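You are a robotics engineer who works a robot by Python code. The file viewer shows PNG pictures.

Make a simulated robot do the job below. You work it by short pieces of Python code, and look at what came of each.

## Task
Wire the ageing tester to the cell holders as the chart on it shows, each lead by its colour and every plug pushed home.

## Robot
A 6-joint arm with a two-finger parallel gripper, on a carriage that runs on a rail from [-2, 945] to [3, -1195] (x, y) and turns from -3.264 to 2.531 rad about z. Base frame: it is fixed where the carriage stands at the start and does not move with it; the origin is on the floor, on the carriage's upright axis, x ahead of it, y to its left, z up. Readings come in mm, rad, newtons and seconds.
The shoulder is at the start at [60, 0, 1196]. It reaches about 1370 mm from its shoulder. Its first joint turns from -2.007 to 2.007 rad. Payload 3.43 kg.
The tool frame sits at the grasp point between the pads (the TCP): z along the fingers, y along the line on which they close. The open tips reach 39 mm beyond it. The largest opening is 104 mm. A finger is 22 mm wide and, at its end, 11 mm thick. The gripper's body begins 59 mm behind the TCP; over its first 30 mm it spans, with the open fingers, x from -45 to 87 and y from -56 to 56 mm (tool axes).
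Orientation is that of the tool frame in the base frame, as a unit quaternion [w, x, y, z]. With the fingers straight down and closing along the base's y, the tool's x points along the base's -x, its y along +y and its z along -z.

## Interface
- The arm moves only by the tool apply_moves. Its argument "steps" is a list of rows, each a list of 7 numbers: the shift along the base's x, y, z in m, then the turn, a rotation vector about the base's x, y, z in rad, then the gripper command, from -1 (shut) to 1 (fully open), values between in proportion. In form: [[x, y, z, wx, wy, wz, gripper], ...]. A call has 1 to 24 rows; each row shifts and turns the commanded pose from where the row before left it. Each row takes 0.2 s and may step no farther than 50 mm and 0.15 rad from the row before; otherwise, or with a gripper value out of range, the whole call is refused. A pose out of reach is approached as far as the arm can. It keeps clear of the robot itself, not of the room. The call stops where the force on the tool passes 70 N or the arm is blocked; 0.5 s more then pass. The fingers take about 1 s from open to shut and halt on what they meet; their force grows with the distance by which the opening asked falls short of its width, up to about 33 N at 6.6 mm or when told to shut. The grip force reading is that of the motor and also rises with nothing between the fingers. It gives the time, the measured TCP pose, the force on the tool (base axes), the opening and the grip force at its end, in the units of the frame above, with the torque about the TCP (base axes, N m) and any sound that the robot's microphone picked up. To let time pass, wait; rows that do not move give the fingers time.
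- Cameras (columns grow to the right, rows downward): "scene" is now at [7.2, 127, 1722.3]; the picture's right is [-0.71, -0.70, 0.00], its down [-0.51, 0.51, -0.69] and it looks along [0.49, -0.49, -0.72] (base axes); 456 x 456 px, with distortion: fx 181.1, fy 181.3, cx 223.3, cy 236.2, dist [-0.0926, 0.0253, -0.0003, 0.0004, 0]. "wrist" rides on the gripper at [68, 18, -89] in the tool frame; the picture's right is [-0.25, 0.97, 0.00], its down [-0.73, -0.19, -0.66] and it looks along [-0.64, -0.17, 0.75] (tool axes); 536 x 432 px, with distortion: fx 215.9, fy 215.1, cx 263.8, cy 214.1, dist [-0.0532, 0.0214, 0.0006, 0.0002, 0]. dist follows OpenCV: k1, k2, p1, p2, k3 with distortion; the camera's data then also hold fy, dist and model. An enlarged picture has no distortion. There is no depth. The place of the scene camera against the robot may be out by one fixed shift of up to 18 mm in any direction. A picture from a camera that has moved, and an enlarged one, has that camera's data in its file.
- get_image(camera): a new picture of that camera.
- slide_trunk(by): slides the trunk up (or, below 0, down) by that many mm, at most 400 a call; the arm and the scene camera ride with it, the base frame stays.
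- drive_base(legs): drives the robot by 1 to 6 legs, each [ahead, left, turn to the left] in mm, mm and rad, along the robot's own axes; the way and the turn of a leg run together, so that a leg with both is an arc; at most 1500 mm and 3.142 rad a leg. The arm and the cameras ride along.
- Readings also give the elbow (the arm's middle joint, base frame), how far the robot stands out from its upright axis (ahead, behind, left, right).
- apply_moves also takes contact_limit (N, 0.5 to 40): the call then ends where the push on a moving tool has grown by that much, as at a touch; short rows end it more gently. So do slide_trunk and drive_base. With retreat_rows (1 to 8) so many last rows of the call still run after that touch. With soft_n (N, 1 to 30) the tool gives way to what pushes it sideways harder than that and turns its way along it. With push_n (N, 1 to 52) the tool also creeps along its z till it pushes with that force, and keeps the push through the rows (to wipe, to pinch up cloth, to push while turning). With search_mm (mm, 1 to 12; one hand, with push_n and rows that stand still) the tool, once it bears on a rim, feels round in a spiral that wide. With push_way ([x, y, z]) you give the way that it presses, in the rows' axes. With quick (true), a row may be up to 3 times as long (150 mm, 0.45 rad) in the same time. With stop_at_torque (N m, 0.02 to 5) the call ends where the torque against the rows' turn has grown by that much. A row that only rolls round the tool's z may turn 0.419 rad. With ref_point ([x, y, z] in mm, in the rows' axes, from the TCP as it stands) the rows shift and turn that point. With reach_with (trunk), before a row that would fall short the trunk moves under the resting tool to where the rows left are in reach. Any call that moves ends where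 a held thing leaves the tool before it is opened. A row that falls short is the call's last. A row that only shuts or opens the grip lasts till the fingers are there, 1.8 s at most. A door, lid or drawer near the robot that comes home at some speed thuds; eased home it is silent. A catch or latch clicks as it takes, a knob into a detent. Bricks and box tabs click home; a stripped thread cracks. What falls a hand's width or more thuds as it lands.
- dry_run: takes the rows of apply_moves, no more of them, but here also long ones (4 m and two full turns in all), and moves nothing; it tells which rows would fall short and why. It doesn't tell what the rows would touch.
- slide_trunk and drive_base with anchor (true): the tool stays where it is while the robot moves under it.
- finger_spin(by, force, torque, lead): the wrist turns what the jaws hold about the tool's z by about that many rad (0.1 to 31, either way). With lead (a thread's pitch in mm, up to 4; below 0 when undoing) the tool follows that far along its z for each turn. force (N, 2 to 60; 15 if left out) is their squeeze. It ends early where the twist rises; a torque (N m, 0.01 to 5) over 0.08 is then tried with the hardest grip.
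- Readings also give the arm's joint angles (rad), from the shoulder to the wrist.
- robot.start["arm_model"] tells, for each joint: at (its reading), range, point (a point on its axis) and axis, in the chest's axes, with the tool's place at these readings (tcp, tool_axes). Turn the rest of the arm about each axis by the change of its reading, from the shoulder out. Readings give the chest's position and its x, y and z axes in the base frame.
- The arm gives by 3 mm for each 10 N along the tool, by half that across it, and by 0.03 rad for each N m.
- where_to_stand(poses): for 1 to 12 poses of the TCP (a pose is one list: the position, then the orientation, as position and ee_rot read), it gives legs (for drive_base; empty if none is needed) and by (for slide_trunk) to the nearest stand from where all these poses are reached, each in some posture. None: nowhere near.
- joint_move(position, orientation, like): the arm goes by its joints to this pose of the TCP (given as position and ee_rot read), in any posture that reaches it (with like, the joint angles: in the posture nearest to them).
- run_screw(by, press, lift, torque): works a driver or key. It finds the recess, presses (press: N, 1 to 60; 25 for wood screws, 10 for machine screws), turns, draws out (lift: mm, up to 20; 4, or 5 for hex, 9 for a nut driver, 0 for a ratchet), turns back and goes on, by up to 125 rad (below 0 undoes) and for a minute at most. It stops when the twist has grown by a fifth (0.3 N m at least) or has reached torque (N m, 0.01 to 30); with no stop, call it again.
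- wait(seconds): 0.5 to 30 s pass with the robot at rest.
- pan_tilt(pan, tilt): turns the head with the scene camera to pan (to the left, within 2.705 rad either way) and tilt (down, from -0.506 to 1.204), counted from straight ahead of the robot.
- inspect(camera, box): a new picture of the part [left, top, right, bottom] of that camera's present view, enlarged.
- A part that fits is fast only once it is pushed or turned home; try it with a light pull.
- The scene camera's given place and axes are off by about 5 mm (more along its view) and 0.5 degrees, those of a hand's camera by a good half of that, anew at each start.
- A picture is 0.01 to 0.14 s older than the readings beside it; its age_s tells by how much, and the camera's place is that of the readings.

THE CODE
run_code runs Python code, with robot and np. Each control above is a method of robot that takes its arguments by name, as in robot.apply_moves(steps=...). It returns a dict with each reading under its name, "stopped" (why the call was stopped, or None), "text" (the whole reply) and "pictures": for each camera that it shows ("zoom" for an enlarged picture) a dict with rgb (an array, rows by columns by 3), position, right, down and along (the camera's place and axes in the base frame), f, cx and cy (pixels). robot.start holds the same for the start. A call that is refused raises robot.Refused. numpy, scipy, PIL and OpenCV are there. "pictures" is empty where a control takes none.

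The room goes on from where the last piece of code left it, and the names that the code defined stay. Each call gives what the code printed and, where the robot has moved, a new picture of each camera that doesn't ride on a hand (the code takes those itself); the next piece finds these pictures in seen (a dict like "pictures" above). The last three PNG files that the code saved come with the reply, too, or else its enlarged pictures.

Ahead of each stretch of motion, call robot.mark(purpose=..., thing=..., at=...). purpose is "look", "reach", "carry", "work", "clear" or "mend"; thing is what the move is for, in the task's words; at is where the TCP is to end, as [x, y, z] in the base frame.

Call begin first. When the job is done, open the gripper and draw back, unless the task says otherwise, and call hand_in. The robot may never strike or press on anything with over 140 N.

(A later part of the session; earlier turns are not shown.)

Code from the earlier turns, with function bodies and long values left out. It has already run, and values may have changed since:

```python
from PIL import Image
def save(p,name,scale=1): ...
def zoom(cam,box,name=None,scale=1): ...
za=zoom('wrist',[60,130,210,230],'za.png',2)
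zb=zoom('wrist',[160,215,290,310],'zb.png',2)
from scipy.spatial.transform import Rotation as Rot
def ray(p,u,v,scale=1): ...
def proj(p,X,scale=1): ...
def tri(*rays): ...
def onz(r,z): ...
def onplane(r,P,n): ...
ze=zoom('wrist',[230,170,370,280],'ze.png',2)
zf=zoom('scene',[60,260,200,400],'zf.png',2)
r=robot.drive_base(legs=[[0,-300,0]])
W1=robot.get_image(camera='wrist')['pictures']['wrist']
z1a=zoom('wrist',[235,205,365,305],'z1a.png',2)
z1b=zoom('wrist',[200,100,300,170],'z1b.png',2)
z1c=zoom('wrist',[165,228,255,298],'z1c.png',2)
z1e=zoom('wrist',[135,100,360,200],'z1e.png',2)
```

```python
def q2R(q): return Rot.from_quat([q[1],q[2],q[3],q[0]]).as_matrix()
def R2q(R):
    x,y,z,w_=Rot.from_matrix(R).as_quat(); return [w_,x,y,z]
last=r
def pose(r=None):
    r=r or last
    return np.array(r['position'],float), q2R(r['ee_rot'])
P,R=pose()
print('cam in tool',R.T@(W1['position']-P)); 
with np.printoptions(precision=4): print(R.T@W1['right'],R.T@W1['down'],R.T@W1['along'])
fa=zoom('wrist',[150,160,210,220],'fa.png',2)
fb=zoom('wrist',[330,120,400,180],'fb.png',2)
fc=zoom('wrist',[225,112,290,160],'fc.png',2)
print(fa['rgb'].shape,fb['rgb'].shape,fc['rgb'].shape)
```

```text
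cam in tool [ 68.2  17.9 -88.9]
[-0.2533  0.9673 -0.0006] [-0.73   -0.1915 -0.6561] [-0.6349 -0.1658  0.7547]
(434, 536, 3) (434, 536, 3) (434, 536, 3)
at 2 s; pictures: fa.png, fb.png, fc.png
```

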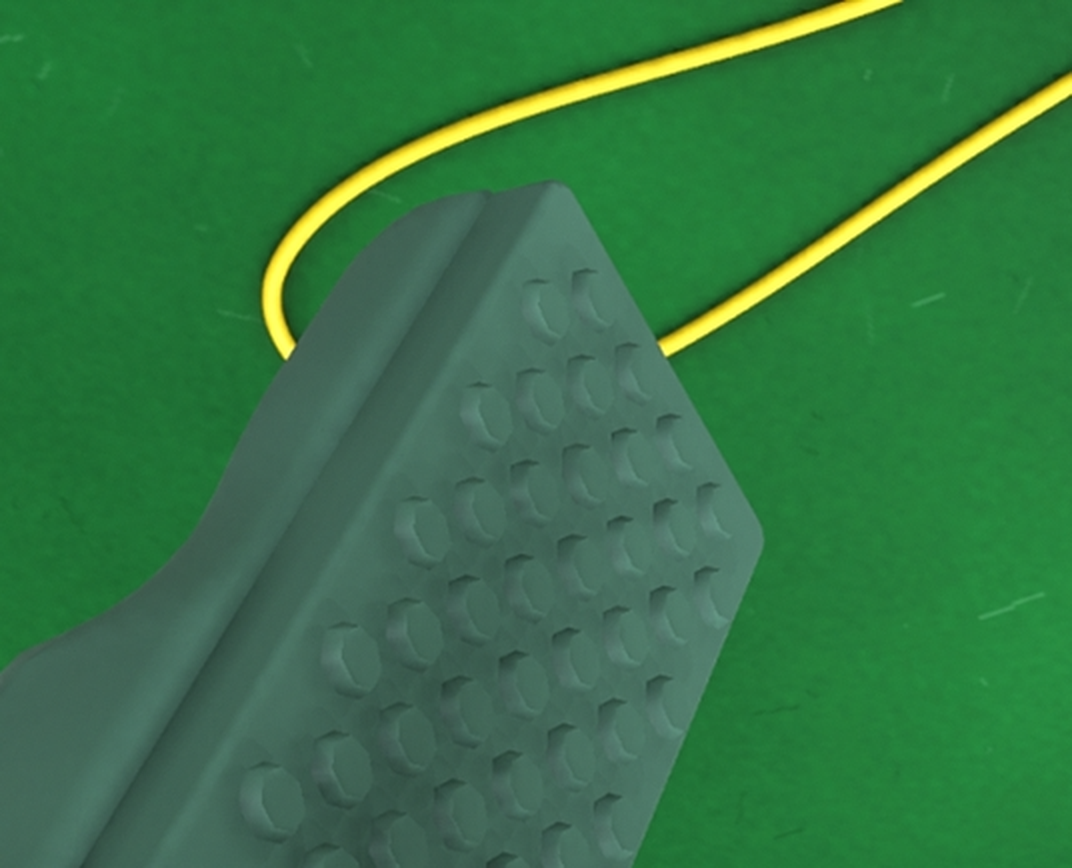

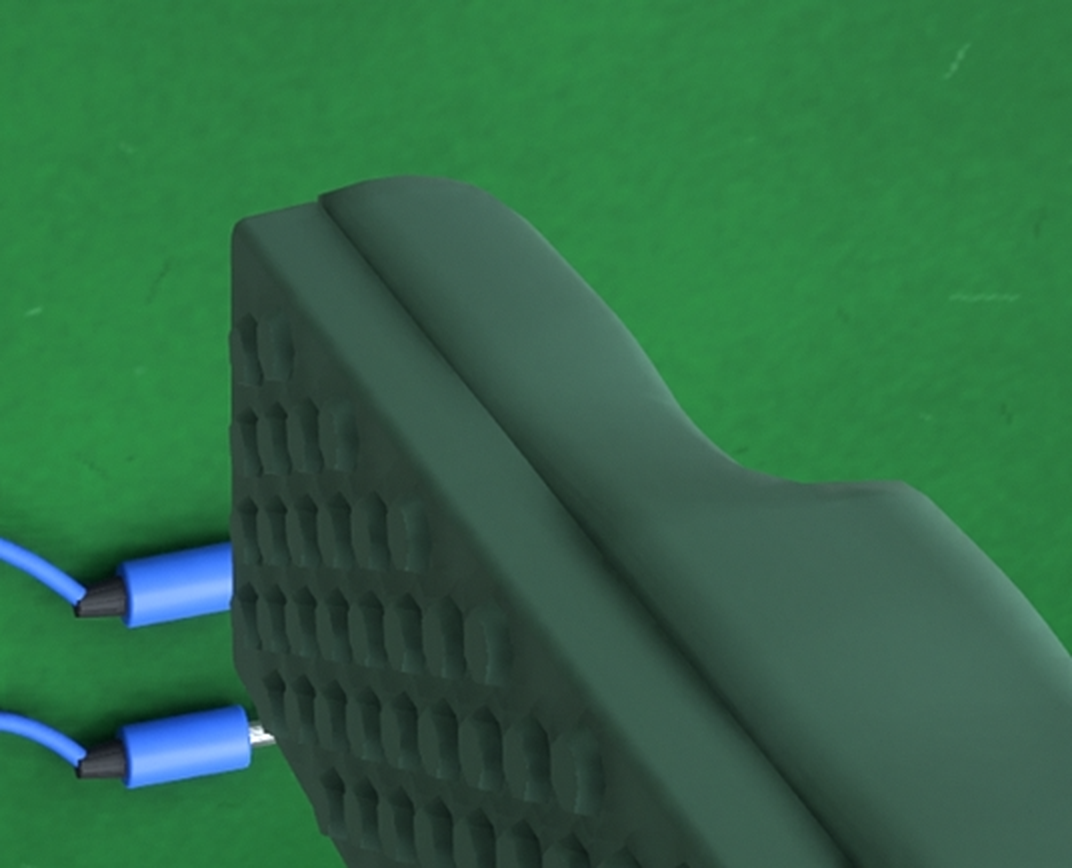

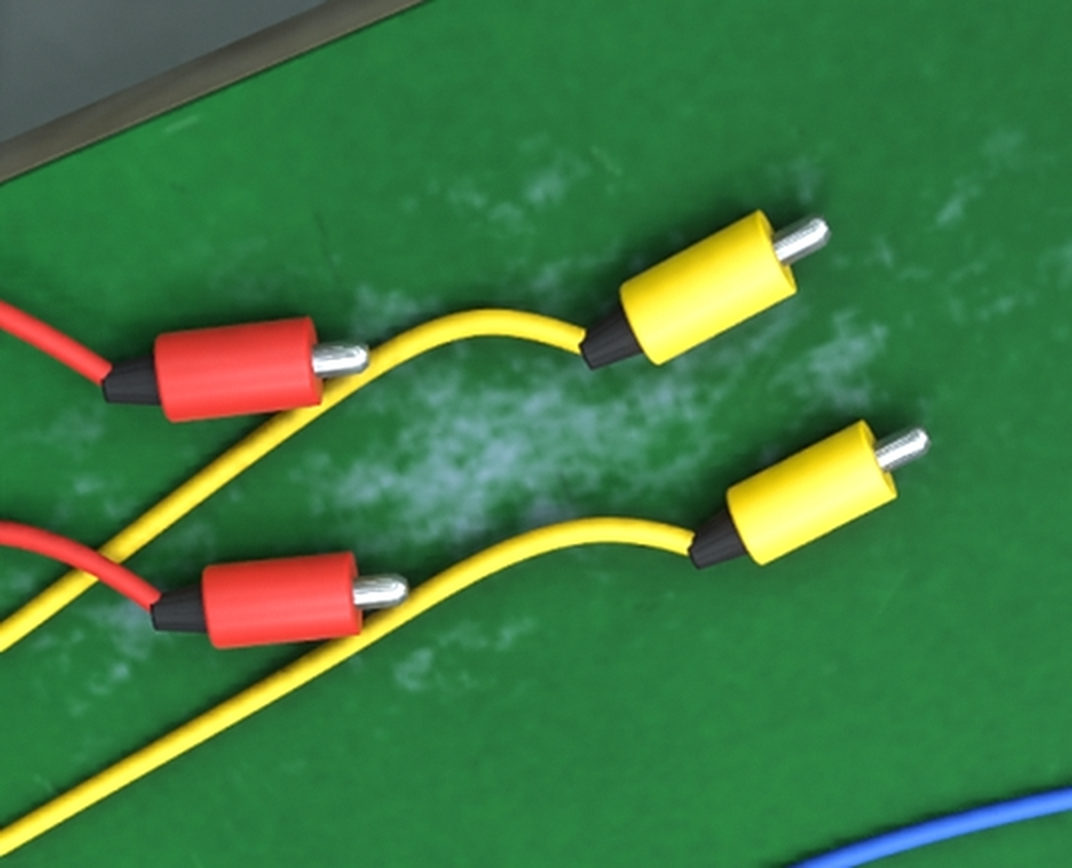

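```python
def toolray(p,u,v,s=2,PR=None):
    P,R=PR or pose()
    o,d=ray(p,u,v,s); return R.T@(o-P), R.T@d
for n,(p,u,v,y) in dict(Lx=(fa,562,177,-52),Lm=(fa,768,538,-52),Rx=(fb,232,217,52),Rm=(fb,234,668,52)).items():
    print(n,onplane(toolray(p,u,v),[0,y,0],[0,1,0]))
def c(p,u,v,z=807.5): return onz(ray(p,u,v,2),z)
for nm,pts in dict(y1=[(620,287),(659,364),(762,210),(797,290),(830,228),(586,350)],y2=[(727,488),(763,564),(863,420),(897,496),(930,436),(692,553)],r1=[(156,336),(170,422),(311,317),(322,404),(369,357),(104,388)],r2=[(204,566),(216,648),(351,551),(361,634),(409,590),(152,613)]).items():
    a=[c(fc,*q) for q in pts]
    b=(a[0]+a[1])/2; f=(a[2]+a[3])/2
    print(nm,'dia',np.linalg.norm(a[0]-a[1]).round(1),np.linalg.norm(a[2]-a[3]).round(1),'len',np.linalg.norm(f-b).round(1),'pin',np.linalg.norm(a[4]-f).round(1),'tail',np.linalg.norm(a[5]-b).round(1),'ctr',(f+b)/2,'hd',np.degrees(np.arctan2(*(f-b)[[1,0]])).round(1))
a=[c(fb,*q) for q in [(122,727),(129,788),(244,705),(249,766)]]
b=(a[0]+a[1])/2; f=(a[2]+a[3])/2
print('bf',(f+b)/2,np.degrees(np.arctan2(*(f-b)[[1,0]])),np.linalg.norm(f-b))
print('cable dia',np.linalg.norm(c(fc,490,309,802)-c(fc,490,334,802)),'pin dia',np.linalg.norm(c(fc,335,346)-c(fc,337,376)))
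def clen(p,pts,z=802):
    a=np.array([c(p,*q,z) for q in pts]); return np.linalg.norm(np.diff(a,axis=0),axis=1).sum().round(),a
print('blue',clen(z1e,[(944,492),(900,469),(850,463),(760,473),(660,498),(605,527),(589,560),(605,586),(650,596),(720,585),(820,551),(880,533),(915,532),(943,546)])[0])
print('yellow',clen(z1e,[(600,347),(565,341),(530,357),(460,412),(380,463),(300,494),(200,524),(150,552),(135,585),(150,615),(200,625),(262,598),(400,517),(520,437),(580,404),(610,400),(632,406)]))
print('edge',c(z1e,0,487,800),c(z1e,400,317,800),c(z1e,1072,30,800))
print('red',clen(z1e,[(478,422),(445,403),(410,399),(300,426),(180,454),(100,464),(60,455)]))
for n,(p,u,v) in dict(D=(z1c,249,385),C=(z1c,589,297),B=(ze,522,467),A=(ze,818,391)).items(): print(n,onz(ray(p,u,v,2),845.5))
for n,(p,u,v) in dict(Dl=(z1c,394,263),Dr=(z1c,175,324),Cl=(z1c,735,171),Cr=(z1c,496,236)).items(): print(n,onz(ray(p,u,v,2),801))
```

```text
Lx [ 13.2 -52.   34.9]
Lm [ -7.7 -52.   34.6]
Rx [10.7 52.  37.5]
Rm [-11.5  52.   38.3]
y1 dia 14.2 14.1 len 26.1 pin 8.9 tail 9.8 ctr [ 516.2 -386.5  807.5] hd 96.1
y2 dia 14.9 14.6 len 25.7 pin 9.2 tail 10.3 ctr [ 554.8 -382.4  807.5] hd 95.6
r1 dia 14.4 14.5 len 26.2 pin 8.9 tail 10.2 ctr [ 499.4 -464.6  807.5] hd 74.9
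r2 dia 15.0 15.1 len 26.0 pin 9.3 tail 10.4 ctr [ 538.3 -475.3  807.5] hd 74.0
bf [ 728.6 -223.6  807.5] 80.34886568082173 26.328778367305787
cable dia 4.133472640138184 pin dia 4.985294832226646
blue 526.0
yellow (np.float64(791.0), array([[ 518.8, -409.6,  802. ],
       [ 508. , -427.4,  802. ],
       [ 508.8, -450.5,  802. ],
       [ 523.3, -504.9,  802. ],
       [ 534.1, -568.1,  802. ],
       [ 533.5, -627.7,  802. ],
       [ 527.3, -702.1,  802. ],
       [ 532.2, -747. ,  802. ],
       [ 549.6, -773.9,  802. ],
       [ 573.9, -780.5,  802. ],
       [ 594.3, -752.7,  802. ],
       [ 591.6, -697.7,  802. ],
       [ 572.4, -575.5,  802. ],
       [ 551.7, -477.5,  802. ],
       [ 546.2, -434.2,  802. ],
       [ 550.7, -416.2,  802. ],
       [ 559.2, -405.1,  802. ]]))
edge [ 457.1 -807.9  800. ] [ 460.2 -511.4  800. ] [ 463.6 -135.5  800. ]
red (np.float64(277.0), array([[ 533.1, -497.5,  802. ],
       [ 514.8, -510.8,  802. ],
       [ 504.6, -529.5,  802. ],
       [ 494.2, -601.7,  802. ],
       [ 481.6, -683. ,  802. ],
       [ 468.1, -734.9,  802. ],
       [ 453.7, -754.3,  802. ]]))
D [ 883.6 -902.9  845.5]
C [ 885.8 -764.7  845.5]
B [ 890.3 -105.7  845.5]
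A [892.5  34.8 845.5]
Dl [ 887.  -856.7  801. ]
Dr [ 886.6 -953.2  801. ]
Cl [ 889.  -716.4  801. ]
Cr [ 887.9 -813.8  801. ]
at 2 s; pictures: none, as the robot has not moved
```

```python
R0=np.array([[-1,0,0],[0,1,0],[0,0,-1.]])
def Rt(yaw,a): return Rot.from_euler('z',yaw,degrees=True).as_matrix()@Rot.from_euler('y',-a,degrees=True).as_matrix()@R0
def G(wd): return float(np.clip(2*wd/104-1,-1,1))
gcur=1.0
def plan(pts,R1,g=None,rot_span=(0,1),g_span=(0,1),vmax=44,wmax=0.13,blend=60,start=None,nmin=3):
    """rows along a corner-blended polyline from the present pose"""
    P,R=start or pose()
    pts=[P]+[np.array(p,float) for p in pts]
    dense=[pts[0]]
    for i in range(1,len(pts)-1):
        a,b,c_=pts[i-1],pts[i],pts[i+1]
        la=np.linalg.norm(b-a); lc=np.linalg.norm(c_-b)
        ra=min(blend,la*(0.8 if i==1 else 0.5)); rc=min(blend,lc*(0.8 if i==len(pts)-2 else 0.5))
        s=b+(a-b)/la*ra; e=b+(c_-b)/lc*rc
        for t in np.linspace(0,1,30): dense.append((1-t)**2*s+2*t*(1-t)*b+t*t*e)
    dense.append(pts[-1]); dense=np.array(dense)
    L=np.r_[0,np.cumsum(np.linalg.norm(np.diff(dense,axis=0),axis=1)+1e-9)]
    s=np.linspace(0,1,800); X=np.stack([np.interp(s*L[-1],L,dense[:,k]) for k in range(3)],1)
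    rv=Rot.from_matrix(R1@R.T).as_rotvec()
    ramp=lambda s,sp: np.clip((s-sp[0])/(sp[1]-sp[0]),0,1)
    fr=ramp(s,rot_span); fr=0.5*fr+0.5*(3*fr**2-2*fr**3)
    cost=np.r_[0,np.cumsum(np.maximum(np.linalg.norm(np.diff(X,axis=0),axis=1)/vmax,np.diff(fr)*np.linalg.norm(rv)/wmax)+1e-9)]
    n=nmin
    while True:
        wt=np.array([min(1,(i+1)/2.5,(n-i)/3.0) for i in range(n)])
        if wt.sum()>=cost[-1]: break
        n+=1
    cs=np.r_[0,np.cumsum(wt)]/wt.sum()*cost[-1]
    si=np.interp(cs,cost,s)
    Xi=np.stack([np.interp(si,s,X[:,k]) for k in range(3)],1); fi=np.interp(si,s,fr)
    g=gcur if g is None else g
    gi=gcur+(g-gcur)*ramp(si,g_span)
    return [[*map(float,(Xi[i+1]-Xi[i])/1000),*map(float,rv*(fi[i+1]-fi[i])),float(gi[i+1])] for i in range(n)]
def run(rows,show=True,**kw):
    global last,gcur
    for i in range(0,len(rows),24):
        last=robot.apply_moves(steps=rows[i:i+24],**kw)
        gcur=rows[i:i+24][-1][6]
        if last['stopped']: break
    if show: rep()
    return last
def rep():
    P,R=pose(); f=-R[:,0]; yv=R[:,1]
    print('t',last['time'],'P',P,'yaw %.2f tilt %.2f roll %.2f'%(np.degrees(np.arctan2(-yv[0],yv[1])),np.degrees(np.arcsin(f[2])),np.degrees(np.arcsin(yv[2]))),'F',last['contact_force'],'T',last['wrist_torque'],'open',last['opening'],'gf',last['grip_force'],'stop',last['stopped'])
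    known=('time','position','ee_rot','contact_force','wrist_torque','opening','grip_force','joint','elbow','trunk','robot x','stands','chest','head')
    ex=[l for l in last['text'].split('\n') if not l.startswith(known)]
    if ex: print('   ',ex)
def grasp_pose(C,hd,a,zc,ahead=1.5):
    f=np.array([np.cos(np.radians(hd)),np.sin(np.radians(hd)),0]); ar=np.radians(a)
    P=np.array([C[0],C[1],0.])+f*(-13+ahead+11*np.cos(ar)-39*np.sin(ar)); P[2]=zc+11*np.sin(ar)+39*np.cos(ar)
    return P,Rt(hd,a)
Pg,Rg=grasp_pose([726,-224],80,15,801.5)
pre=Pg+[0,0,70]
rows=plan([pre+[-25,-10,110],pre],Rg,g=G(28),rot_span=(0,0.9),g_span=(0.1,0.7),blend=100)
print(len(rows),Pg); print(robot.dry_run(steps=rows)['text'])
for nm,y,a in (('A',35,5),('B',-105,15),('CH1',-301,15),('CH3',-481,15),('D',-903,15)):
    print(nm,robot.where_to_stand(poses=[[870,y,880]+R2q(Rt(0,a))])['text'])
```

```text
16 [ 724.1 -234.8  842. ]
every row is in reach
A legs: [[-0.1, 69.6, 0.0]]
by: 0.0
B legs: []
by: 0.0
CH1 legs: []
by: 0.0
CH3 legs: []
by: 0.0
D legs: [[0.9, -68.0, 0.0], [0.0, 0.0, -0.262]]
by: 0.0
at 2 s; pictures: scene
```

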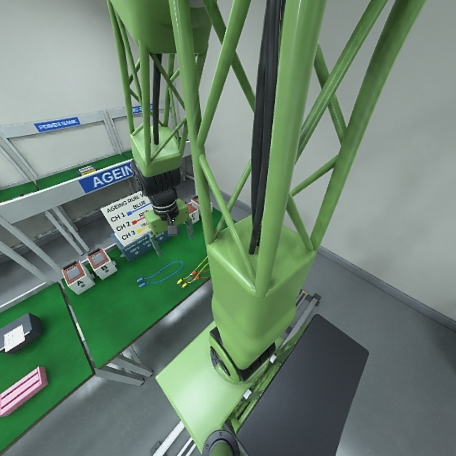

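```python
def dry(P1,R1):
    P,R=pose(); rv=Rot.from_matrix(R1@R.T).as_rotvec()
    return robot.dry_run(steps=[[*map(float,(np.array(P1)-P)/1000),*map(float,rv),1.0]])['text']
for nm,y,a in (('A',35,5),('A',35,15),('B',-105,15),('CH1',-301,15),('CH3',-481,15),('D',-903,15),('D',-903,5)):
    print(nm,a,dry([875,y,880],Rt(0,a)))
for p,h,a in (([535,-490,842],74,13),([497,-480,842],75,5),([556,-393,842],96,15),([517,-397,842],96,15)):
    print(p,dry(p,Rt(h,a)))
```

```text
A 5 would fall short: row 1 (row 1: the arm would meet the robot's body; short by 114.0 mm and 0.017 rad; no clear posture reaches the last pose from here; it does with the tool turned by [0.192, 0.192, 0.017] rad about the base axes; with reach_with the robot looks for a place from which the rows are in reach)
A 15 would fall short: row 1 (row 1: the arm would meet the robot's body; short by 160.0 mm and 0.052 rad; no clear posture reaches the last pose from here; it does with the tool turned by [0.175, 0.192, 0.052] rad about the base axes; with reach_with the robot looks for a place from which the rows are in reach)
B 15 every row is in reach
CH1 15 every row is in reach
CH3 15 every row is in reach
D 15 would fall short: row 1 (row 1: the arm would meet the robot's body; short by 665.0 mm and 0.227 rad; no clear posture reaches the last pose from here; with reach_with the robot looks for a place from which the rows are in reach)
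D 5 would fall short: row 1 (row 1: the arm would meet the robot's body; short by 658.0 mm and 0.105 rad; no clear posture reaches the last pose from here; with reach_with the robot looks for a place from which the rows are in reach)
[535, -490, 842] would fall short: row 1 (row 1: joint 3 at its end (1 is at the shoulder); short by 511.0 mm and 1.431 rad; no clear posture reaches the last pose from here; it does with the tool turned by [-0.244, 0.07, 0.0] rad about the base axes; with reach_with the robot looks for a place from which the rows are in reach)
[497, -480, 842] would fall short: row 1 (row 1: joint 3 at its end (1 is at the shoulder); short by 499.0 mm and 1.431 rad; no clear posture reaches the last pose from here; it does with the tool turned by [-0.244, 0.07, 0.0] rad about the base axes; with reach_with the robot looks for a place from which the rows are in reach)
[556, -393, 842] would fall short: row 1 (row 1: joint 3 at its end (1 is at the shoulder); short by 498.0 mm and 1.798 rad; another posture of the arm reaches the last pose; with reach_with the robot looks for a place from which the rows are in reach)
[517, -397, 842] would fall short: row 1 (row 1: joint 3 at its end (1 is at the shoulder); short by 489.0 mm and 1.815 rad; another posture of the arm reaches the last pose; with reach_with the robot looks for a place from which the rows are in reach)
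at 2 s; pictures: scene
```

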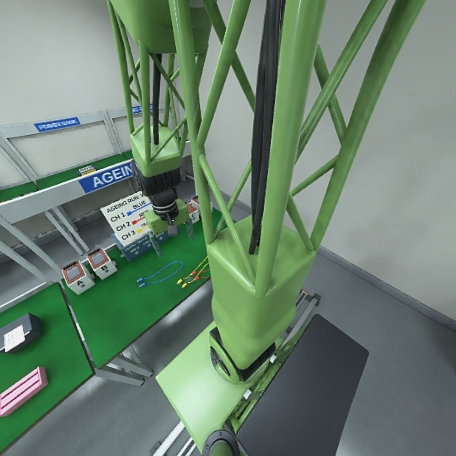

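```python
def drys(poses):
    P,R=pose(); rows=[]
    for P1,R1 in poses:
        rv=Rot.from_matrix(R1@R.T).as_rotvec(); rows.append([*map(float,(np.array(P1)-P)/1000),*map(float,rv),1.0]); P=np.array(P1,float); R=R1
    return robot.dry_run(steps=rows)['text']
mid=([720,-300,1000],Rt(0,15))
for y in (-50,-20,0,35,-550,-600,-700,-800,-903):
    print(y,drys([mid,([875,y,880],Rt(0,15))])[:150])
for p,h,a in (([535,-490,842],74,13),([497,-480,842],75,5),([556,-393,842],96,15),([517,-397,842],96,15),([682,-230,842],80,15)):
    print(p,drys([mid,(p,Rt(h,a))])[:300])
    print(robot.where_to_stand(poses=[p+R2q(Rt(h,a))])['text'])
```

```text
-50 every row is in reach
-20 every row is in reach
0 would fall short: row 2 (row 2: the arm would meet the robot's body; short by 13.0 mm and 0.0 rad; no clear posture reaches the last pose from here; i
35 would fall short: row 2 (row 2: the arm would meet the robot's body; short by 60.0 mm and 0.0 rad; no clear posture reaches the last pose from here; i
-550 every row is in reach
-600 every row is in reach
-700 would fall short: row 2 (row 2: the arm would meet the robot's body; short by 133.0 mm and 0.0 rad; no clear posture reaches the last pose from here; 
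-800 would fall short: row 2 (row 2: the arm would meet the robot's body; short by 246.0 mm and 0.0 rad; no clear posture reaches the last pose from here; 
-903 would fall short: row 2 (row 2: the arm would meet the robot's body; short by 355.0 mm and 0.0 rad; no clear posture reaches the last pose from here; 
[535, -490, 842] would fall short: row 2 (row 2: the arm would meet the robot's body; short by 64.0 mm and 0.262 rad; no clear posture reaches the last pose from here; it does with the tool turned by [-0.244, 0.07, 0.0] rad about the base axes; with reach_with the robot looks for a place from which the rows are in r
legs: [[0.9, -68.0, 0.0]]
by: 0.0
[497, -480, 842] would fall short: row 2 (row 2: the arm would meet the robot's body; short by 36.0 mm and 0.14 rad; no clear posture reaches the last pose from here; it does with the tool turned by [-0.244, 0.07, 0.0] rad about the base axes; with reach_with the robot looks for a place from which the rows are in re
legs: [[0.9, -68.0, 0.0]]
by: 0.0
[556, -393, 842] every row is in reach
legs: []
by: 0.0
[517, -397, 842] every row is in reach
legs: []
by: 0.0
[682, -230, 842] every row is in reach
legs: []
by: 0.0
at 2 s; pictures: scene
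```

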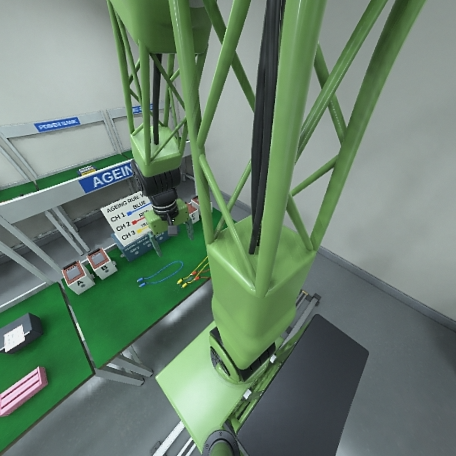

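```python
robot.mark(purpose='reach',thing='blue lead, first plug',at=list(map(float,Pg)))
run(rows)
def wpic(name=None):
    p=robot.get_image(camera='wrist')['pictures']['wrist']; p['PR']=pose()
    if name: save(p,name,2)
    return p
def zat(W,X,half,name,cam='wrist'):
    u,v=proj(W,X)[0]; hx=half; hy=half*432/536 if cam=='wrist' else half
    H_,W_=W['rgb'].shape[:2]
    u=np.clip(u,hx,W_-hx); v=np.clip(v,hy,H_-hy)
    z=zoom(cam,[u-hx,v-hy,u+hx,v+hy],name,2); z['PR']=pose(); return z
W2=wpic('w2.png')
z2=zat(W2,[706,-221,807],55,'z2.png')
print(last['joint angles'])
```

```text
t 6.0 P [ 723.3 -235.8  912.4] yaw 79.96 tilt 14.83 roll 0.16 F [-0.2, 0.1, 0.3] T [0.01, 0.02, -0.02] open 27.9 gf 0.1 stop None
[-0.023, 0.923, 0.0, 2.154, 1.51, 0.257, -2.88]
at 6 s; pictures: scene, w2.png, z2.png
```

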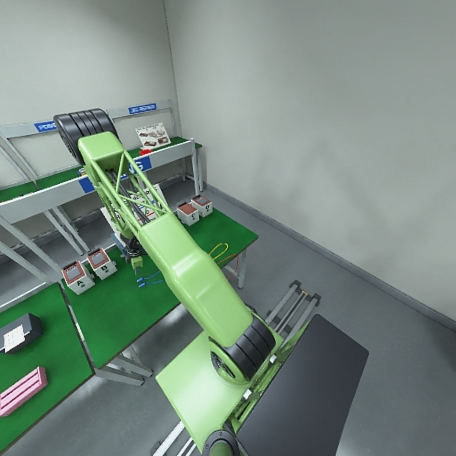

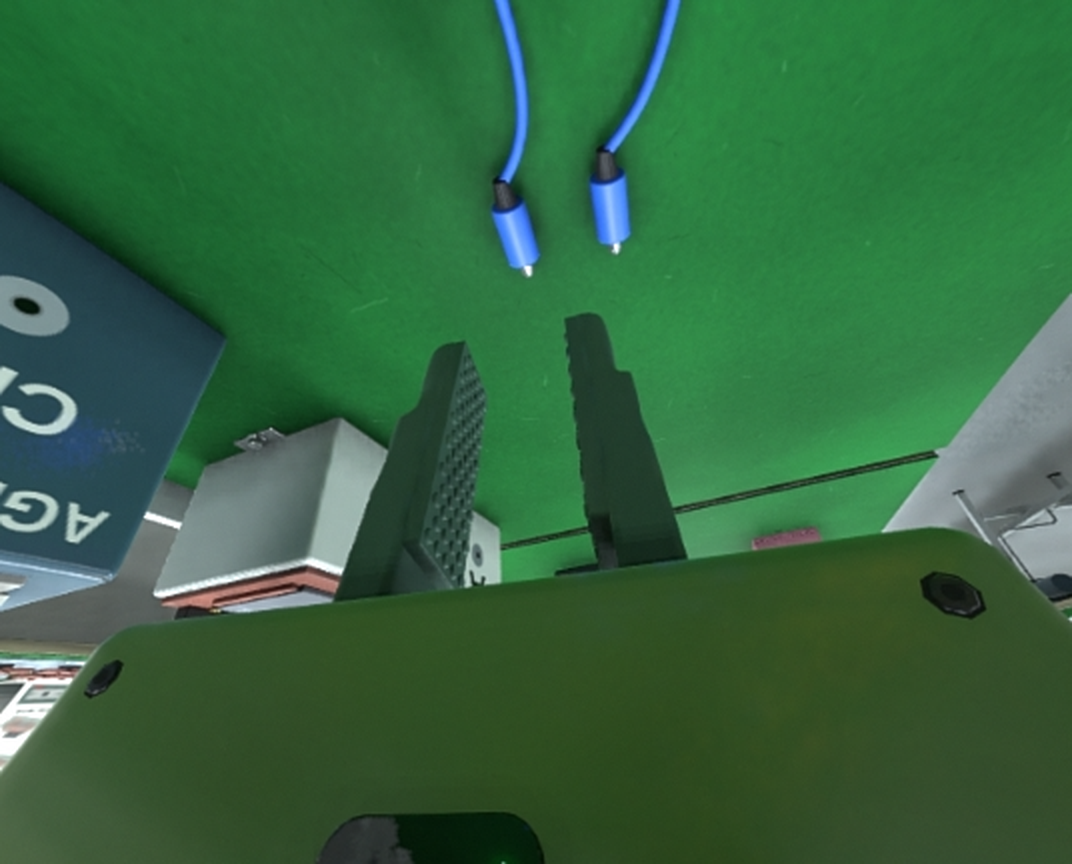

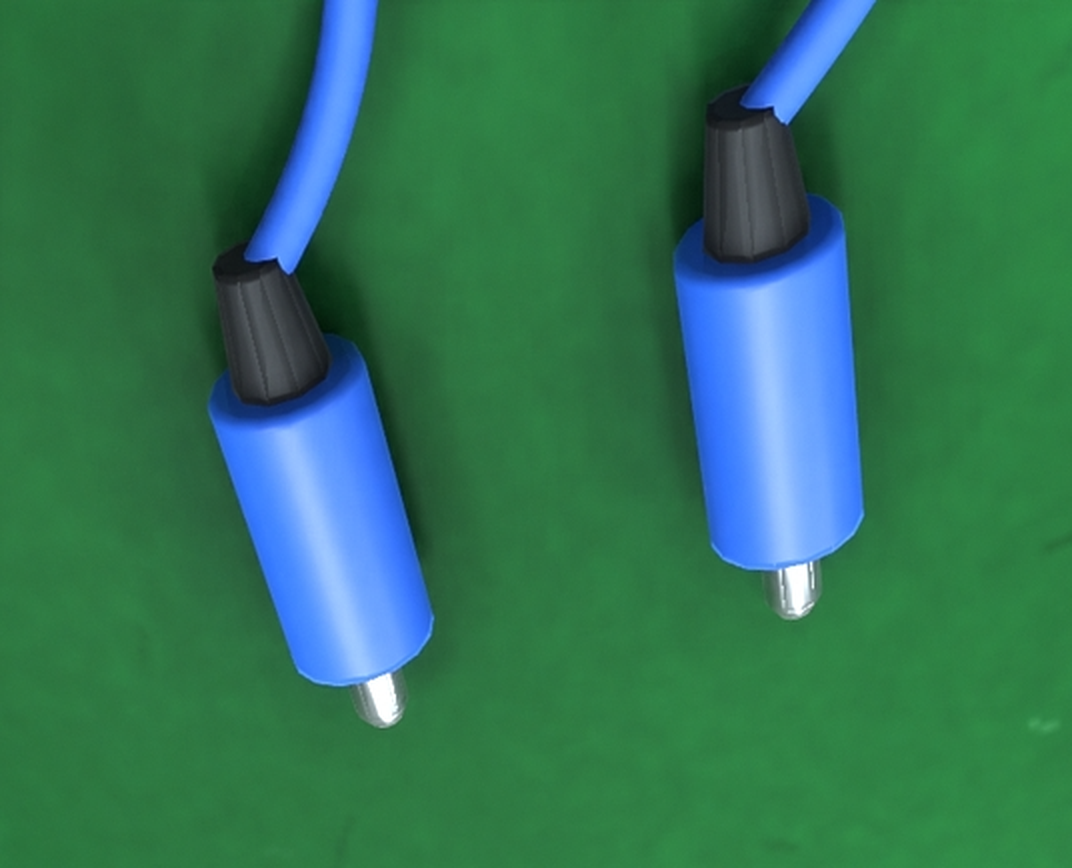

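```python
AM=robot.start['arm_model']
from scipy.optimize import least_squares
def fk(q,chest):
    P=np.array(AM['tcp'],float); R=np.array(AM['tool_axes'],float).T
    U,_,Vt=np.linalg.svd(R); R=U@Vt
    for i in reversed(range(7)):
        ax=np.array(AM['axis'][i],float)
        if not ax.any(): continue
        M=Rot.from_rotvec(ax/np.linalg.norm(ax)*(q[i]-AM['at'][i])).as_matrix(); p=np.array(AM['point'][i])
        P=p+M@(P-p); R=M@R
    return P+np.array(chest),R
print(fk(last['joint angles'],last['chest position'])[0],last['position'],last['chest position'])
def ik(P1,R1,chest,q0):
    def f(q):
        P,R=fk(q,chest); return np.r_[(P-P1),300*Rot.from_matrix(R@R1.T).as_rotvec(),0.05*(q-q0)]
    return least_squares(f,np.array(q0,float)).x
def track(P1,R1,chest,q0,n=15):
    P,R=fk(q0,chest); rv=Rot.from_matrix(R1@R.T).as_rotvec(); q=np.array(q0); out=[]
    for t in np.linspace(0,1,n+1)[1:]:
        q=ik(P+(np.array(P1)-P)*t,Rot.from_rotvec(rv*t).as_matrix()@R,chest,q); out.append(q)
    return np.array(out)
np.set_printoptions(precision=2,suppress=True)
for dz in (170,0,-100,-200,-300):
    for nm,y,a in (('CH1',-301,15),('CH1',-301,25),('B',-105,15),('B',-105,5)):
        print(dz,nm,a,ik(np.array([870,y,880]),Rt(0,a),np.array([0,-301,1196+dz]),[0,1,0,1.9,0,0.2,0]))
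# plug fit from the 4 silhouette corners
def plugfit(z,rl,rr,fl,fr,zc=807):
    a=[onz(ray(z,*q,2),zc) for q in (rl,rr,fl,fr)]
    b=(a[0]+a[1])/2; f=(a[2]+a[3])/2
    hd=np.degrees(np.arctan2(*(f-b)[[1,0]]))
    print('ctr',(f+b)/2,'hd %.1f len %.1f'%(hd,np.linalg.norm(f-b)),'dia',np.linalg.norm(a[0]-a[1]).round(1),np.linalg.norm(a[2]-a[3]).round(1))
    return (f+b)/2,hd
plugfit(z2,(208,408),(358,347),(298,670),(433,618))
plugfit(z2,(674,265),(843,212),(712,547),(863,513))
print(tri(ray(z2,283,378,2),ray(fb,125,757,2)),tri(ray(z2,252,264,2),ray(fb,79,769,2),ray(ze,114,243,2)))
```

```text
[ 722.5 -231.7  912.3] [723.3, -235.8, 912.4] [-0.3, -301.3, 1196.3]
170 CH1 15 [ 0.    1.25  0.    1.81  0.   -0.18 -0.  ]
170 CH1 25 [ 0.    1.26 -0.    1.88  0.   -0.43 -0.  ]
170 B 15 [-0.25  1.25  0.    1.75  0.52 -0.13 -0.27]
170 B 5 [-0.24  1.26  0.    1.67 -0.16  0.13  0.4 ]
0 CH1 15 [ 0.    1.01  0.    1.91  0.   -0.04 -0.  ]
0 CH1 25 [ 0.    1.01  0.    1.99  0.   -0.3  -0.  ]
0 B 15 [-0.25  1.02  0.    1.85  1.83 -0.07 -1.58]
0 B 5 [-0.24  1.03 -0.    1.76 -0.08  0.26  0.32]
-100 CH1 15 [ 0.    0.87 -0.    1.93 -0.    0.08  0.  ]
-100 CH1 25 [ 0.    0.87  0.    2.01  0.   -0.18 -0.  ]
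-100 B 15 [-0.25  0.89  0.    1.87 -0.46  0.15  0.71]
-100 B 5 [-0.24  0.9  -0.    1.78 -0.06  0.37  0.3 ]
-200 CH1 15 [ 0.    0.74  0.    1.92 -0.    0.22  0.  ]
-200 CH1 25 [ 0.    0.73  0.    2.    0.   -0.03 -0.  ]
-200 B 15 [-0.25  0.76  0.    1.86 -0.24  0.28  0.48]
-200 B 5 [-0.24  0.79  0.    1.77 -0.04  0.5   0.28]
-300 CH1 15 [ 0.    0.63 -0.    1.87 -0.    0.38  0.  ]
-300 CH1 25 [ 0.    0.61  0.    1.96 -0.    0.13  0.  ]
-300 B 15 [-0.25  0.65  0.    1.81 -0.16  0.43  0.39]
-300 B 5 [-0.24  0.68 -0.    1.72 -0.03  0.65  0.27]
ctr [ 725.74 -222.96  807.  ] hd 80.7 len 26.8 dia 13.9 14.0
ctr [ 685.51 -215.89  807.  ] hd 80.4 len 26.7 dia 14.0 14.0
(array([ 723.04, -237.67,  811.37]), [0.65, 0.65]) (array([ 721.71, -246.53,  809.08]), [0.49, 2.26, 1.83])
at 6 s; pictures: none, as the robot has not moved
```

```python
for dz in (-300,-380):
    print('dz',dz)
    for nm,by,p,h,a in (('bf',-301,[724,-235,842],80,15),('bn',-301,[684,-227,842],80,15),('CH1pre',-301,[820,-301,880],0,15),('Bpre',-301,[820,-105,880],0,15),
        ('r2',-450,[535,-490,842],74,13),('r1',-450,[497,-480,842],75,5),('CH2',-450,[870,-391,880],0,13),('A',-150,[875,35,880],0,5),('y2',-550,[556,-393,842],96,15),('y2',-450,[556,-393,842],96,15),('y1',-450,[517,-397,842],96,15),('y1',-550,[517,-397,842],96,15),('D',-700,[870,-903,880],0,10)):
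        print('  ',nm,by,ik(np.array(p),Rt(h,a),np.array([0,by,1196+dz]),[0,0.7,0,2.1,0.3*h/80,0.4,-np.radians(h)]))
print('plate corner',onz(ray(zf,625,745,2),1050),onz(ray(zf,625,745,2),950), last['stands out'])
```

```text
dz -300
   bf -301 [-0.02  0.58 -0.    2.12  0.61  0.46 -1.93]
   bn -301 [-0.03  0.55 -0.    2.21  0.69  0.41 -2.  ]
   CH1pre -301 [ 0.    0.58 -0.    1.99 -0.    0.31  0.  ]
   Bpre -301 [-0.27  0.6   0.    1.93 -0.2   0.36  0.45]
   r2 -450 [ 0.18  0.45  0.    2.51  0.98  0.27 -2.44]
   r1 -450 [ 0.11  0.43  0.    2.58  0.62  0.15 -2.03]
   CH2 -450 [-0.08  0.63 -0.    1.85 -0.04  0.43  0.11]
   A -150 [-0.23  0.68  0.    1.71 -0.03  0.66  0.25]
   y2 -550 [-0.2   0.48  0.    2.43  0.91  0.33 -2.36]
   y2 -450 [-0.    0.48  0.    2.45  0.83  0.36 -2.48]
   y1 -450 [ 0.    0.45 -0.    2.53  0.96  0.32 -2.62]
   y1 -550 [-0.21  0.46 -0.    2.51  1.07  0.3  -2.51]
   D -700 [ 0.26  0.67  0.    1.76  0.09  0.54 -0.33]
dz -380
   bf -301 [-0.02  0.48  0.    2.07  0.47  0.59 -1.78]
   bn -301 [-0.03  0.44 -0.    2.16  0.51  0.55 -1.8 ]
   CH1pre -301 [ 0.    0.49  0.    1.93 -0.    0.46  0.  ]
   Bpre -301 [-0.27  0.52 -0.    1.87 -0.14  0.5   0.39]
   r2 -450 [ 0.18  0.31 -0.    2.45  0.57  0.43 -2.  ]
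   r1 -450 [ 0.11  0.27  0.    2.51  0.25  0.36 -1.65]
   CH2 -450 [-0.08  0.56  0.    1.79 -0.03  0.57  0.1 ]
   A -150 [-0.23  0.61  0.    1.65 -0.03  0.79  0.25]
   y2 -550 [-0.2   0.35  0.    2.37  0.6   0.47 -2.02]
   y2 -450 [-0.    0.34 -0.    2.39  0.56  0.51 -2.17]
   y1 -450 [ 0.    0.3  -0.    2.46  0.6   0.48 -2.23]
   y1 -550 [-0.21  0.31  0.    2.44  0.65  0.44 -2.07]
   D -700 [ 0.26  0.59 -0.    1.7   0.07  0.68 -0.31]
plate corner [ 188.53  238.05 1050.  ] [215.5  254.57 950.  ] [779.0, 295.0, 1477.0, 1124.0]
at 6 s; pictures: none, as the robot has not moved
```

```python
robot.mark(purpose='reach',thing='blue lead, first plug',at=list(map(float,Pg)))
last=robot.slide_trunk(by=-380,anchor=True); rep(); print(last['joint angles'],last['chest position'])
W3=wpic('w3.png'); z3=zat(W3,[706,-221,807],55,'z3.png')
```

```text
t 12.0 P [ 723.3 -235.6  912.9] yaw 79.96 tilt 14.83 roll 0.16 F [0.6, 0.3, 0.0] T [-0.01, 0.01, -0.02] open 27.9 gf 0.1 stop None
[-0.023, 0.405, 0.0, 2.012, 0.398, 0.714, -1.679] [1.5, -301.1, 818.3]
at 12 s; pictures: scene, w3.png, z3.png
```

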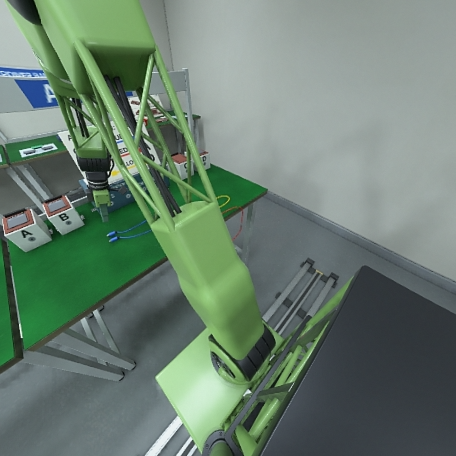

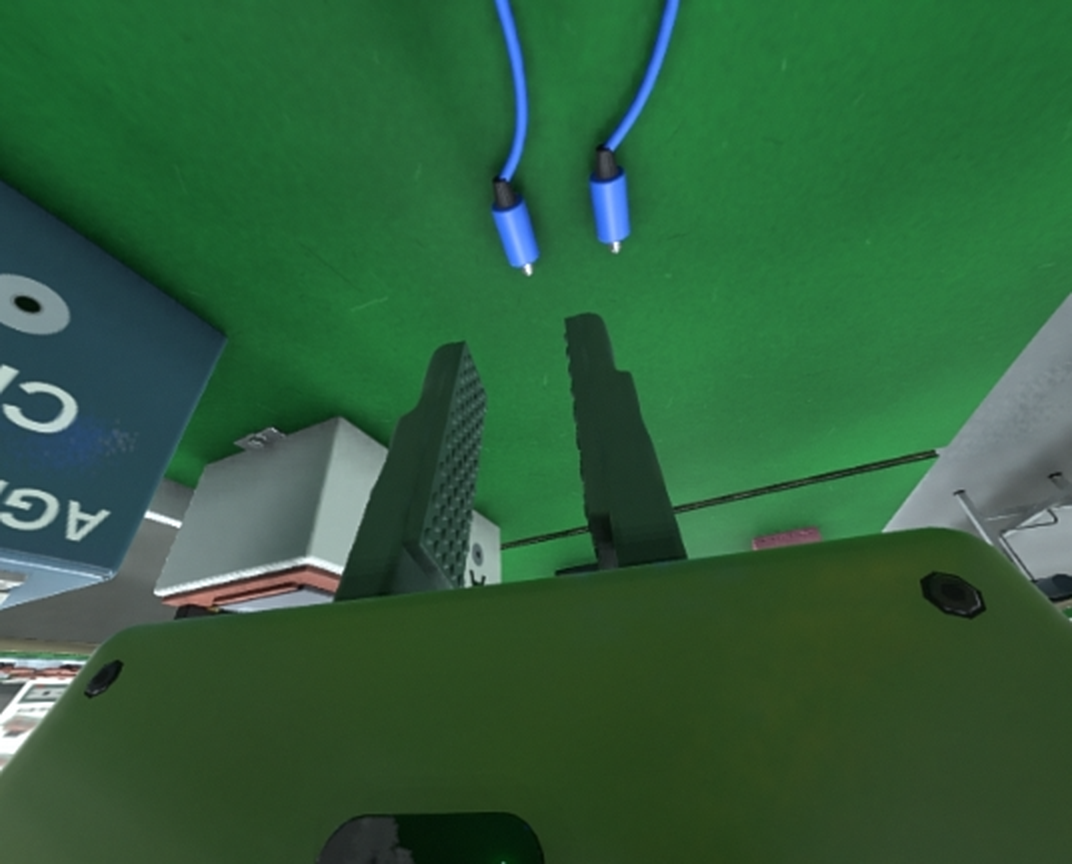

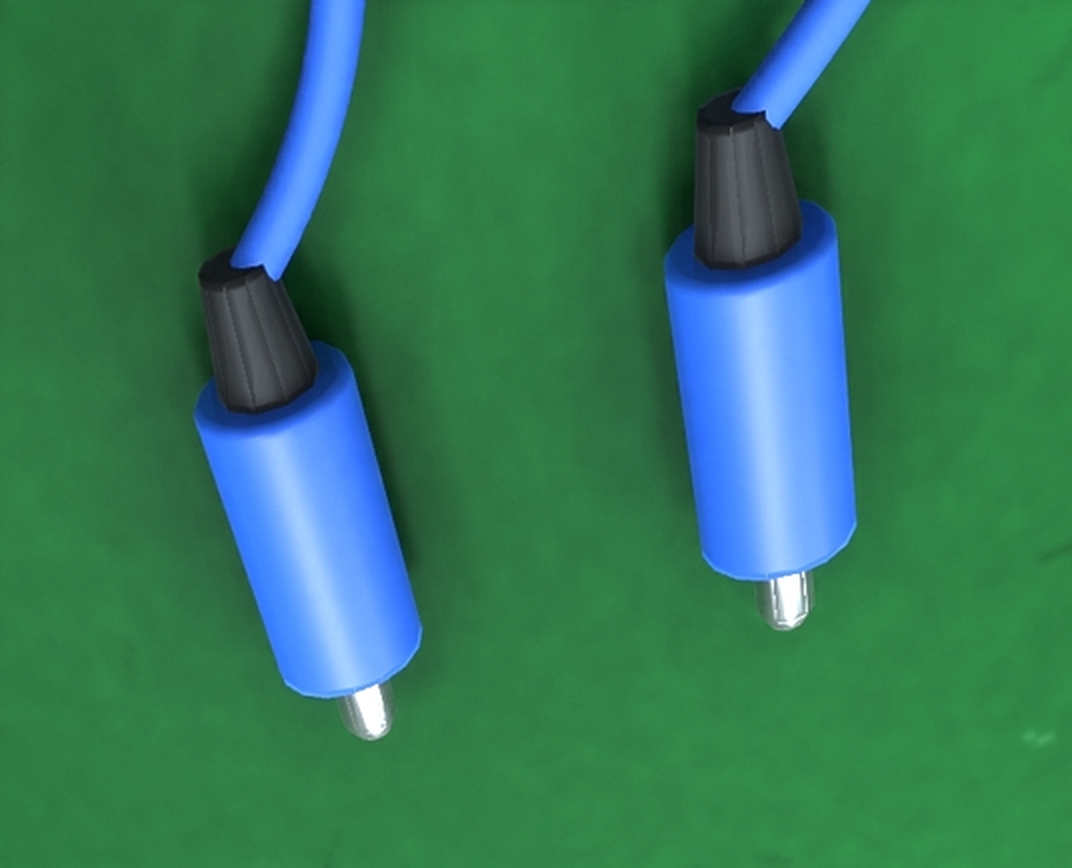

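```python
Cbf,hbf=plugfit(z3,(194,415),(345,352),(286,682),(421,630))
Cbn,hbn=plugfit(z3,(664,270),(835,218),(703,557),(856,524))
f3=zoom('wrist',[210,140,320,228],'f3.png',2)
j3=zoom('wrist',[0,120,120,215],'j3.png',2)
```

```text
ctr [ 726.77 -223.08  807.  ] hd 80.7 len 27.0 dia 13.9 13.9
ctr [ 686.66 -216.01  807.  ] hd 80.5 len 26.8 dia 14.0 14.0
at 12 s; pictures: f3.png, j3.png
```

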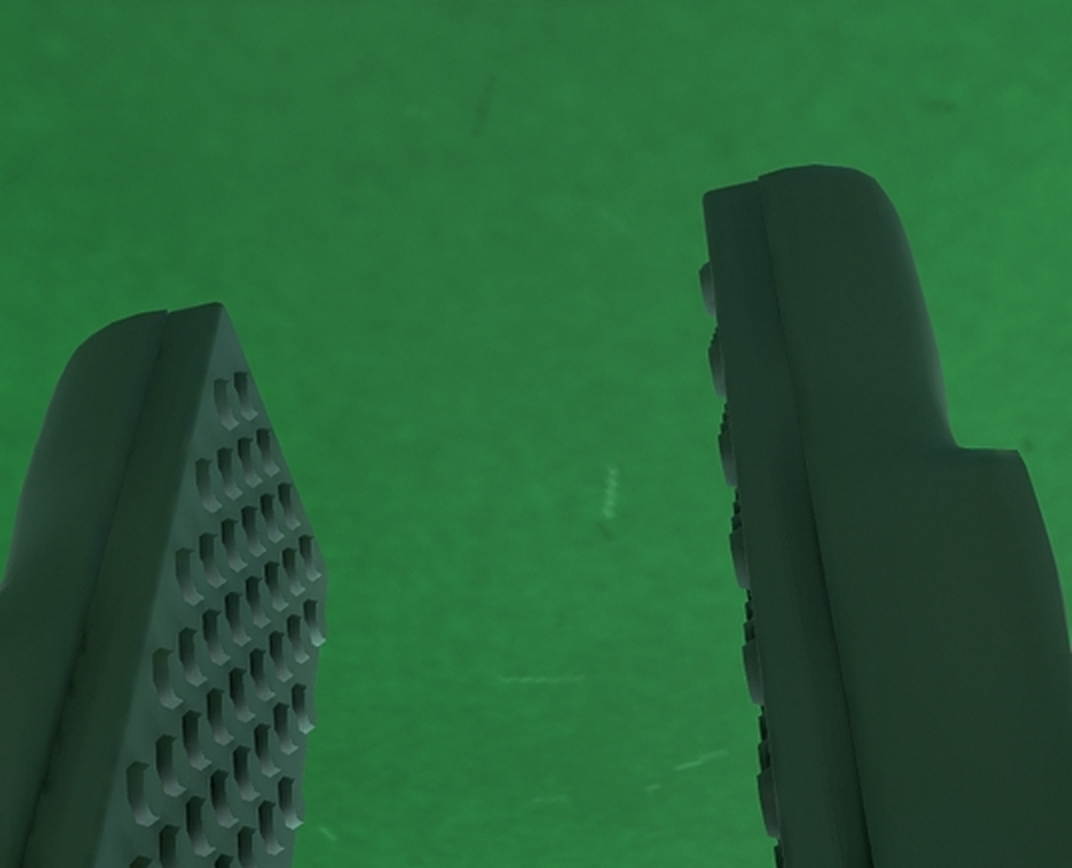

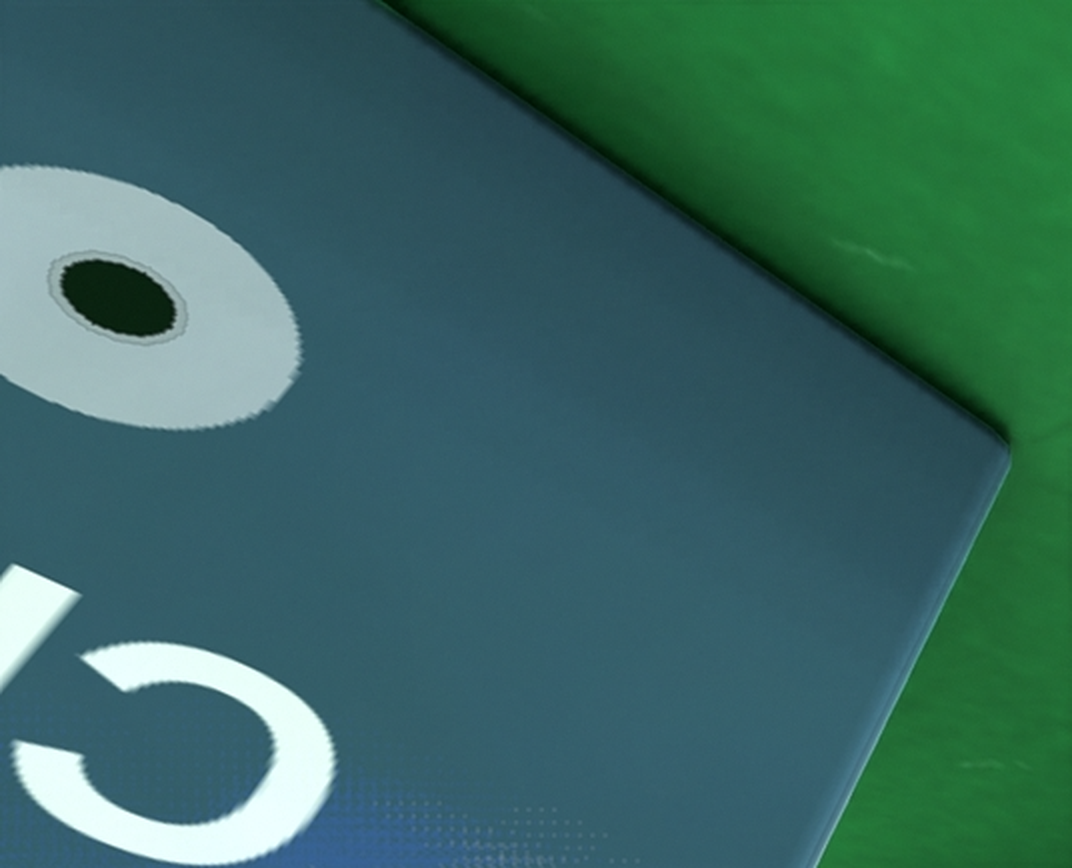

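```python
P,R=pose()
with np.printoptions(precision=4): print(R.T@(W3['position']-P),R.T@W3['right'],R.T@W3['down'],R.T@W3['along'])
CAMP=np.array([68.1,17.95,-89.0]); CAMR=np.array([[-0.2533,0.9673,-0.0006],[-0.73,-0.1915,-0.6561],[-0.6349,-0.1658,0.7547]])
U,_,Vt=np.linalg.svd(CAMR); CAMR=U@Vt
def tcam(p,dp=np.zeros(3),dr=np.zeros(3)):
    M=CAMR@Rot.from_rotvec(dr).as_matrix().T
    q=dict(p); q.update(position=CAMP+dp,right=M[0],down=M[1],along=M[2]); return q
obs=[(fa,(560,177),1,-1,103.8),(fa,(768,538),-1,-1,103.8),(fb,(232,217),1,1,103.8),(fb,(234,668),-1,1,103.8),(f3,(220,301),1,-1,27.9),(f3,(328,570),-1,-1,27.9),(f3,(702,192),1,1,27.9)]
def res(x):
    out=[]
    for p,uv,sx,sy,wd in obs:
        o,d=ray(tcam(p,x[:3],x[3:6]),*uv,2); X=np.array([sx*x[6],sy*(wd/2+x[7]),39.])
        out+=list(np.cross(d,X-o))
    return np.r_[np.array(out)/0.15,x[:3]/3,x[3:6]/0.005]
s=least_squares(res,np.r_[np.zeros(6),11,0.5]); print(s.x[:3],np.degrees(s.x[3:6]),s.x[6:],np.abs(s.fun[:21]).max()*0.15)
print(tri(ray(j3,118,298,2),ray(z1a,768,158,2),ray(zb,743,261,2)), tri(ray(j3,118,298,2),ray(z1a,768,158,2)))
print(tri(ray(j3,1011,446,2),ray(z1a,894,57,2),ray(zb,874,168,2)))
```

```text
[ 68.6272  18.0668 -88.049 ] [-0.2535  0.9674  0.0009] [-0.7274 -0.1899 -0.6595] [-0.6378 -0.1679  0.7517]
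[1.5  7.39 3.79] [1.96 0.04 0.69] [10.4   1.82] 4.766604796822406
(array([ 889.01, -300.88,  845.87]), [0.62, 1.83, 1.42]) (array([ 896.62, -300.34,  840.53]), [0.76, 0.76])
(array([ 894.78, -236.18,  800.49]), [1.14, 1.55, 0.46])
at 12 s; pictures: none, as the robot has not moved
```

```python
for p,uv,sx,sy,wd in obs:
    print(sx,sy,wd,onz(ray(tcam(p),*uv,2),37), p['f'],p['cx'],p['cy'],p.get('fy'),p.get('dist'))
```

```text
1 -1 103.8 [ 12.18 -53.32  37.  ] 1531.1 869.6 391.5 None None
-1 -1 103.8 [ -9.29 -53.42  37.  ] 1531.1 869.6 391.5 None None
1 1 103.8 [10.85 51.93 37.  ] 1498.2 -447.6 672.6 None None
-1 1 103.8 [-10.77  51.72  37.  ] 1498.2 -447.6 672.6 None None
1 -1 27.9 [  4.65 -19.98  37.  ] 1042.2 262.0 364.3 None None
-1 -1 27.9 [-18.83 -19.99  37.  ] 1042.2 262.0 364.3 None None
1 1 27.9 [ 4.22 13.31 37.  ] 1042.2 262.0 364.3 None None
at 12 s; pictures: none, as the robot has not moved
```

```python
S3=robot.get_image(camera='scene')['pictures']['scene']
s3=zat(S3,[723,-260,960],32,'s3.png','scene')
f3b=zoom('wrist',[160,150,360,311],'f3b.png',2)
from PIL import ImageDraw
def overlay(z,name,pts,lines=(),s=2):
    im=Image.fromarray(z['rgb']).resize((z['rgb'].shape[1]*s,z['rgb'].shape[0]*s),Image.LANCZOS); d=ImageDraw.Draw(im)
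    for X in pts:
        u,v=proj(z,X,s)[0]; d.line([u-6,v,u+6,v],fill=(255,0,255)); d.line([u,v-6,u,v+6],fill=(255,0,255))
    for L in lines:
        d.line([tuple(q) for q in proj(z,L,s)],fill=(255,128,0))
    im.save(name)
P,R=pose(); T=lambda *a:P+R@np.array(a,float)
overlay(s3,'s3o.png',[T(0,0,0)],[[T(-11,14,-40),T(-11,14,39),T(11,14,39),T(11,14,-40)],[T(-45,56,-89),T(-45,56,-59),T(87,56,-59),T(87,56,-89)]])
```

```text
at 12 s; pictures: s3.png, f3b.png, s3o.png
```

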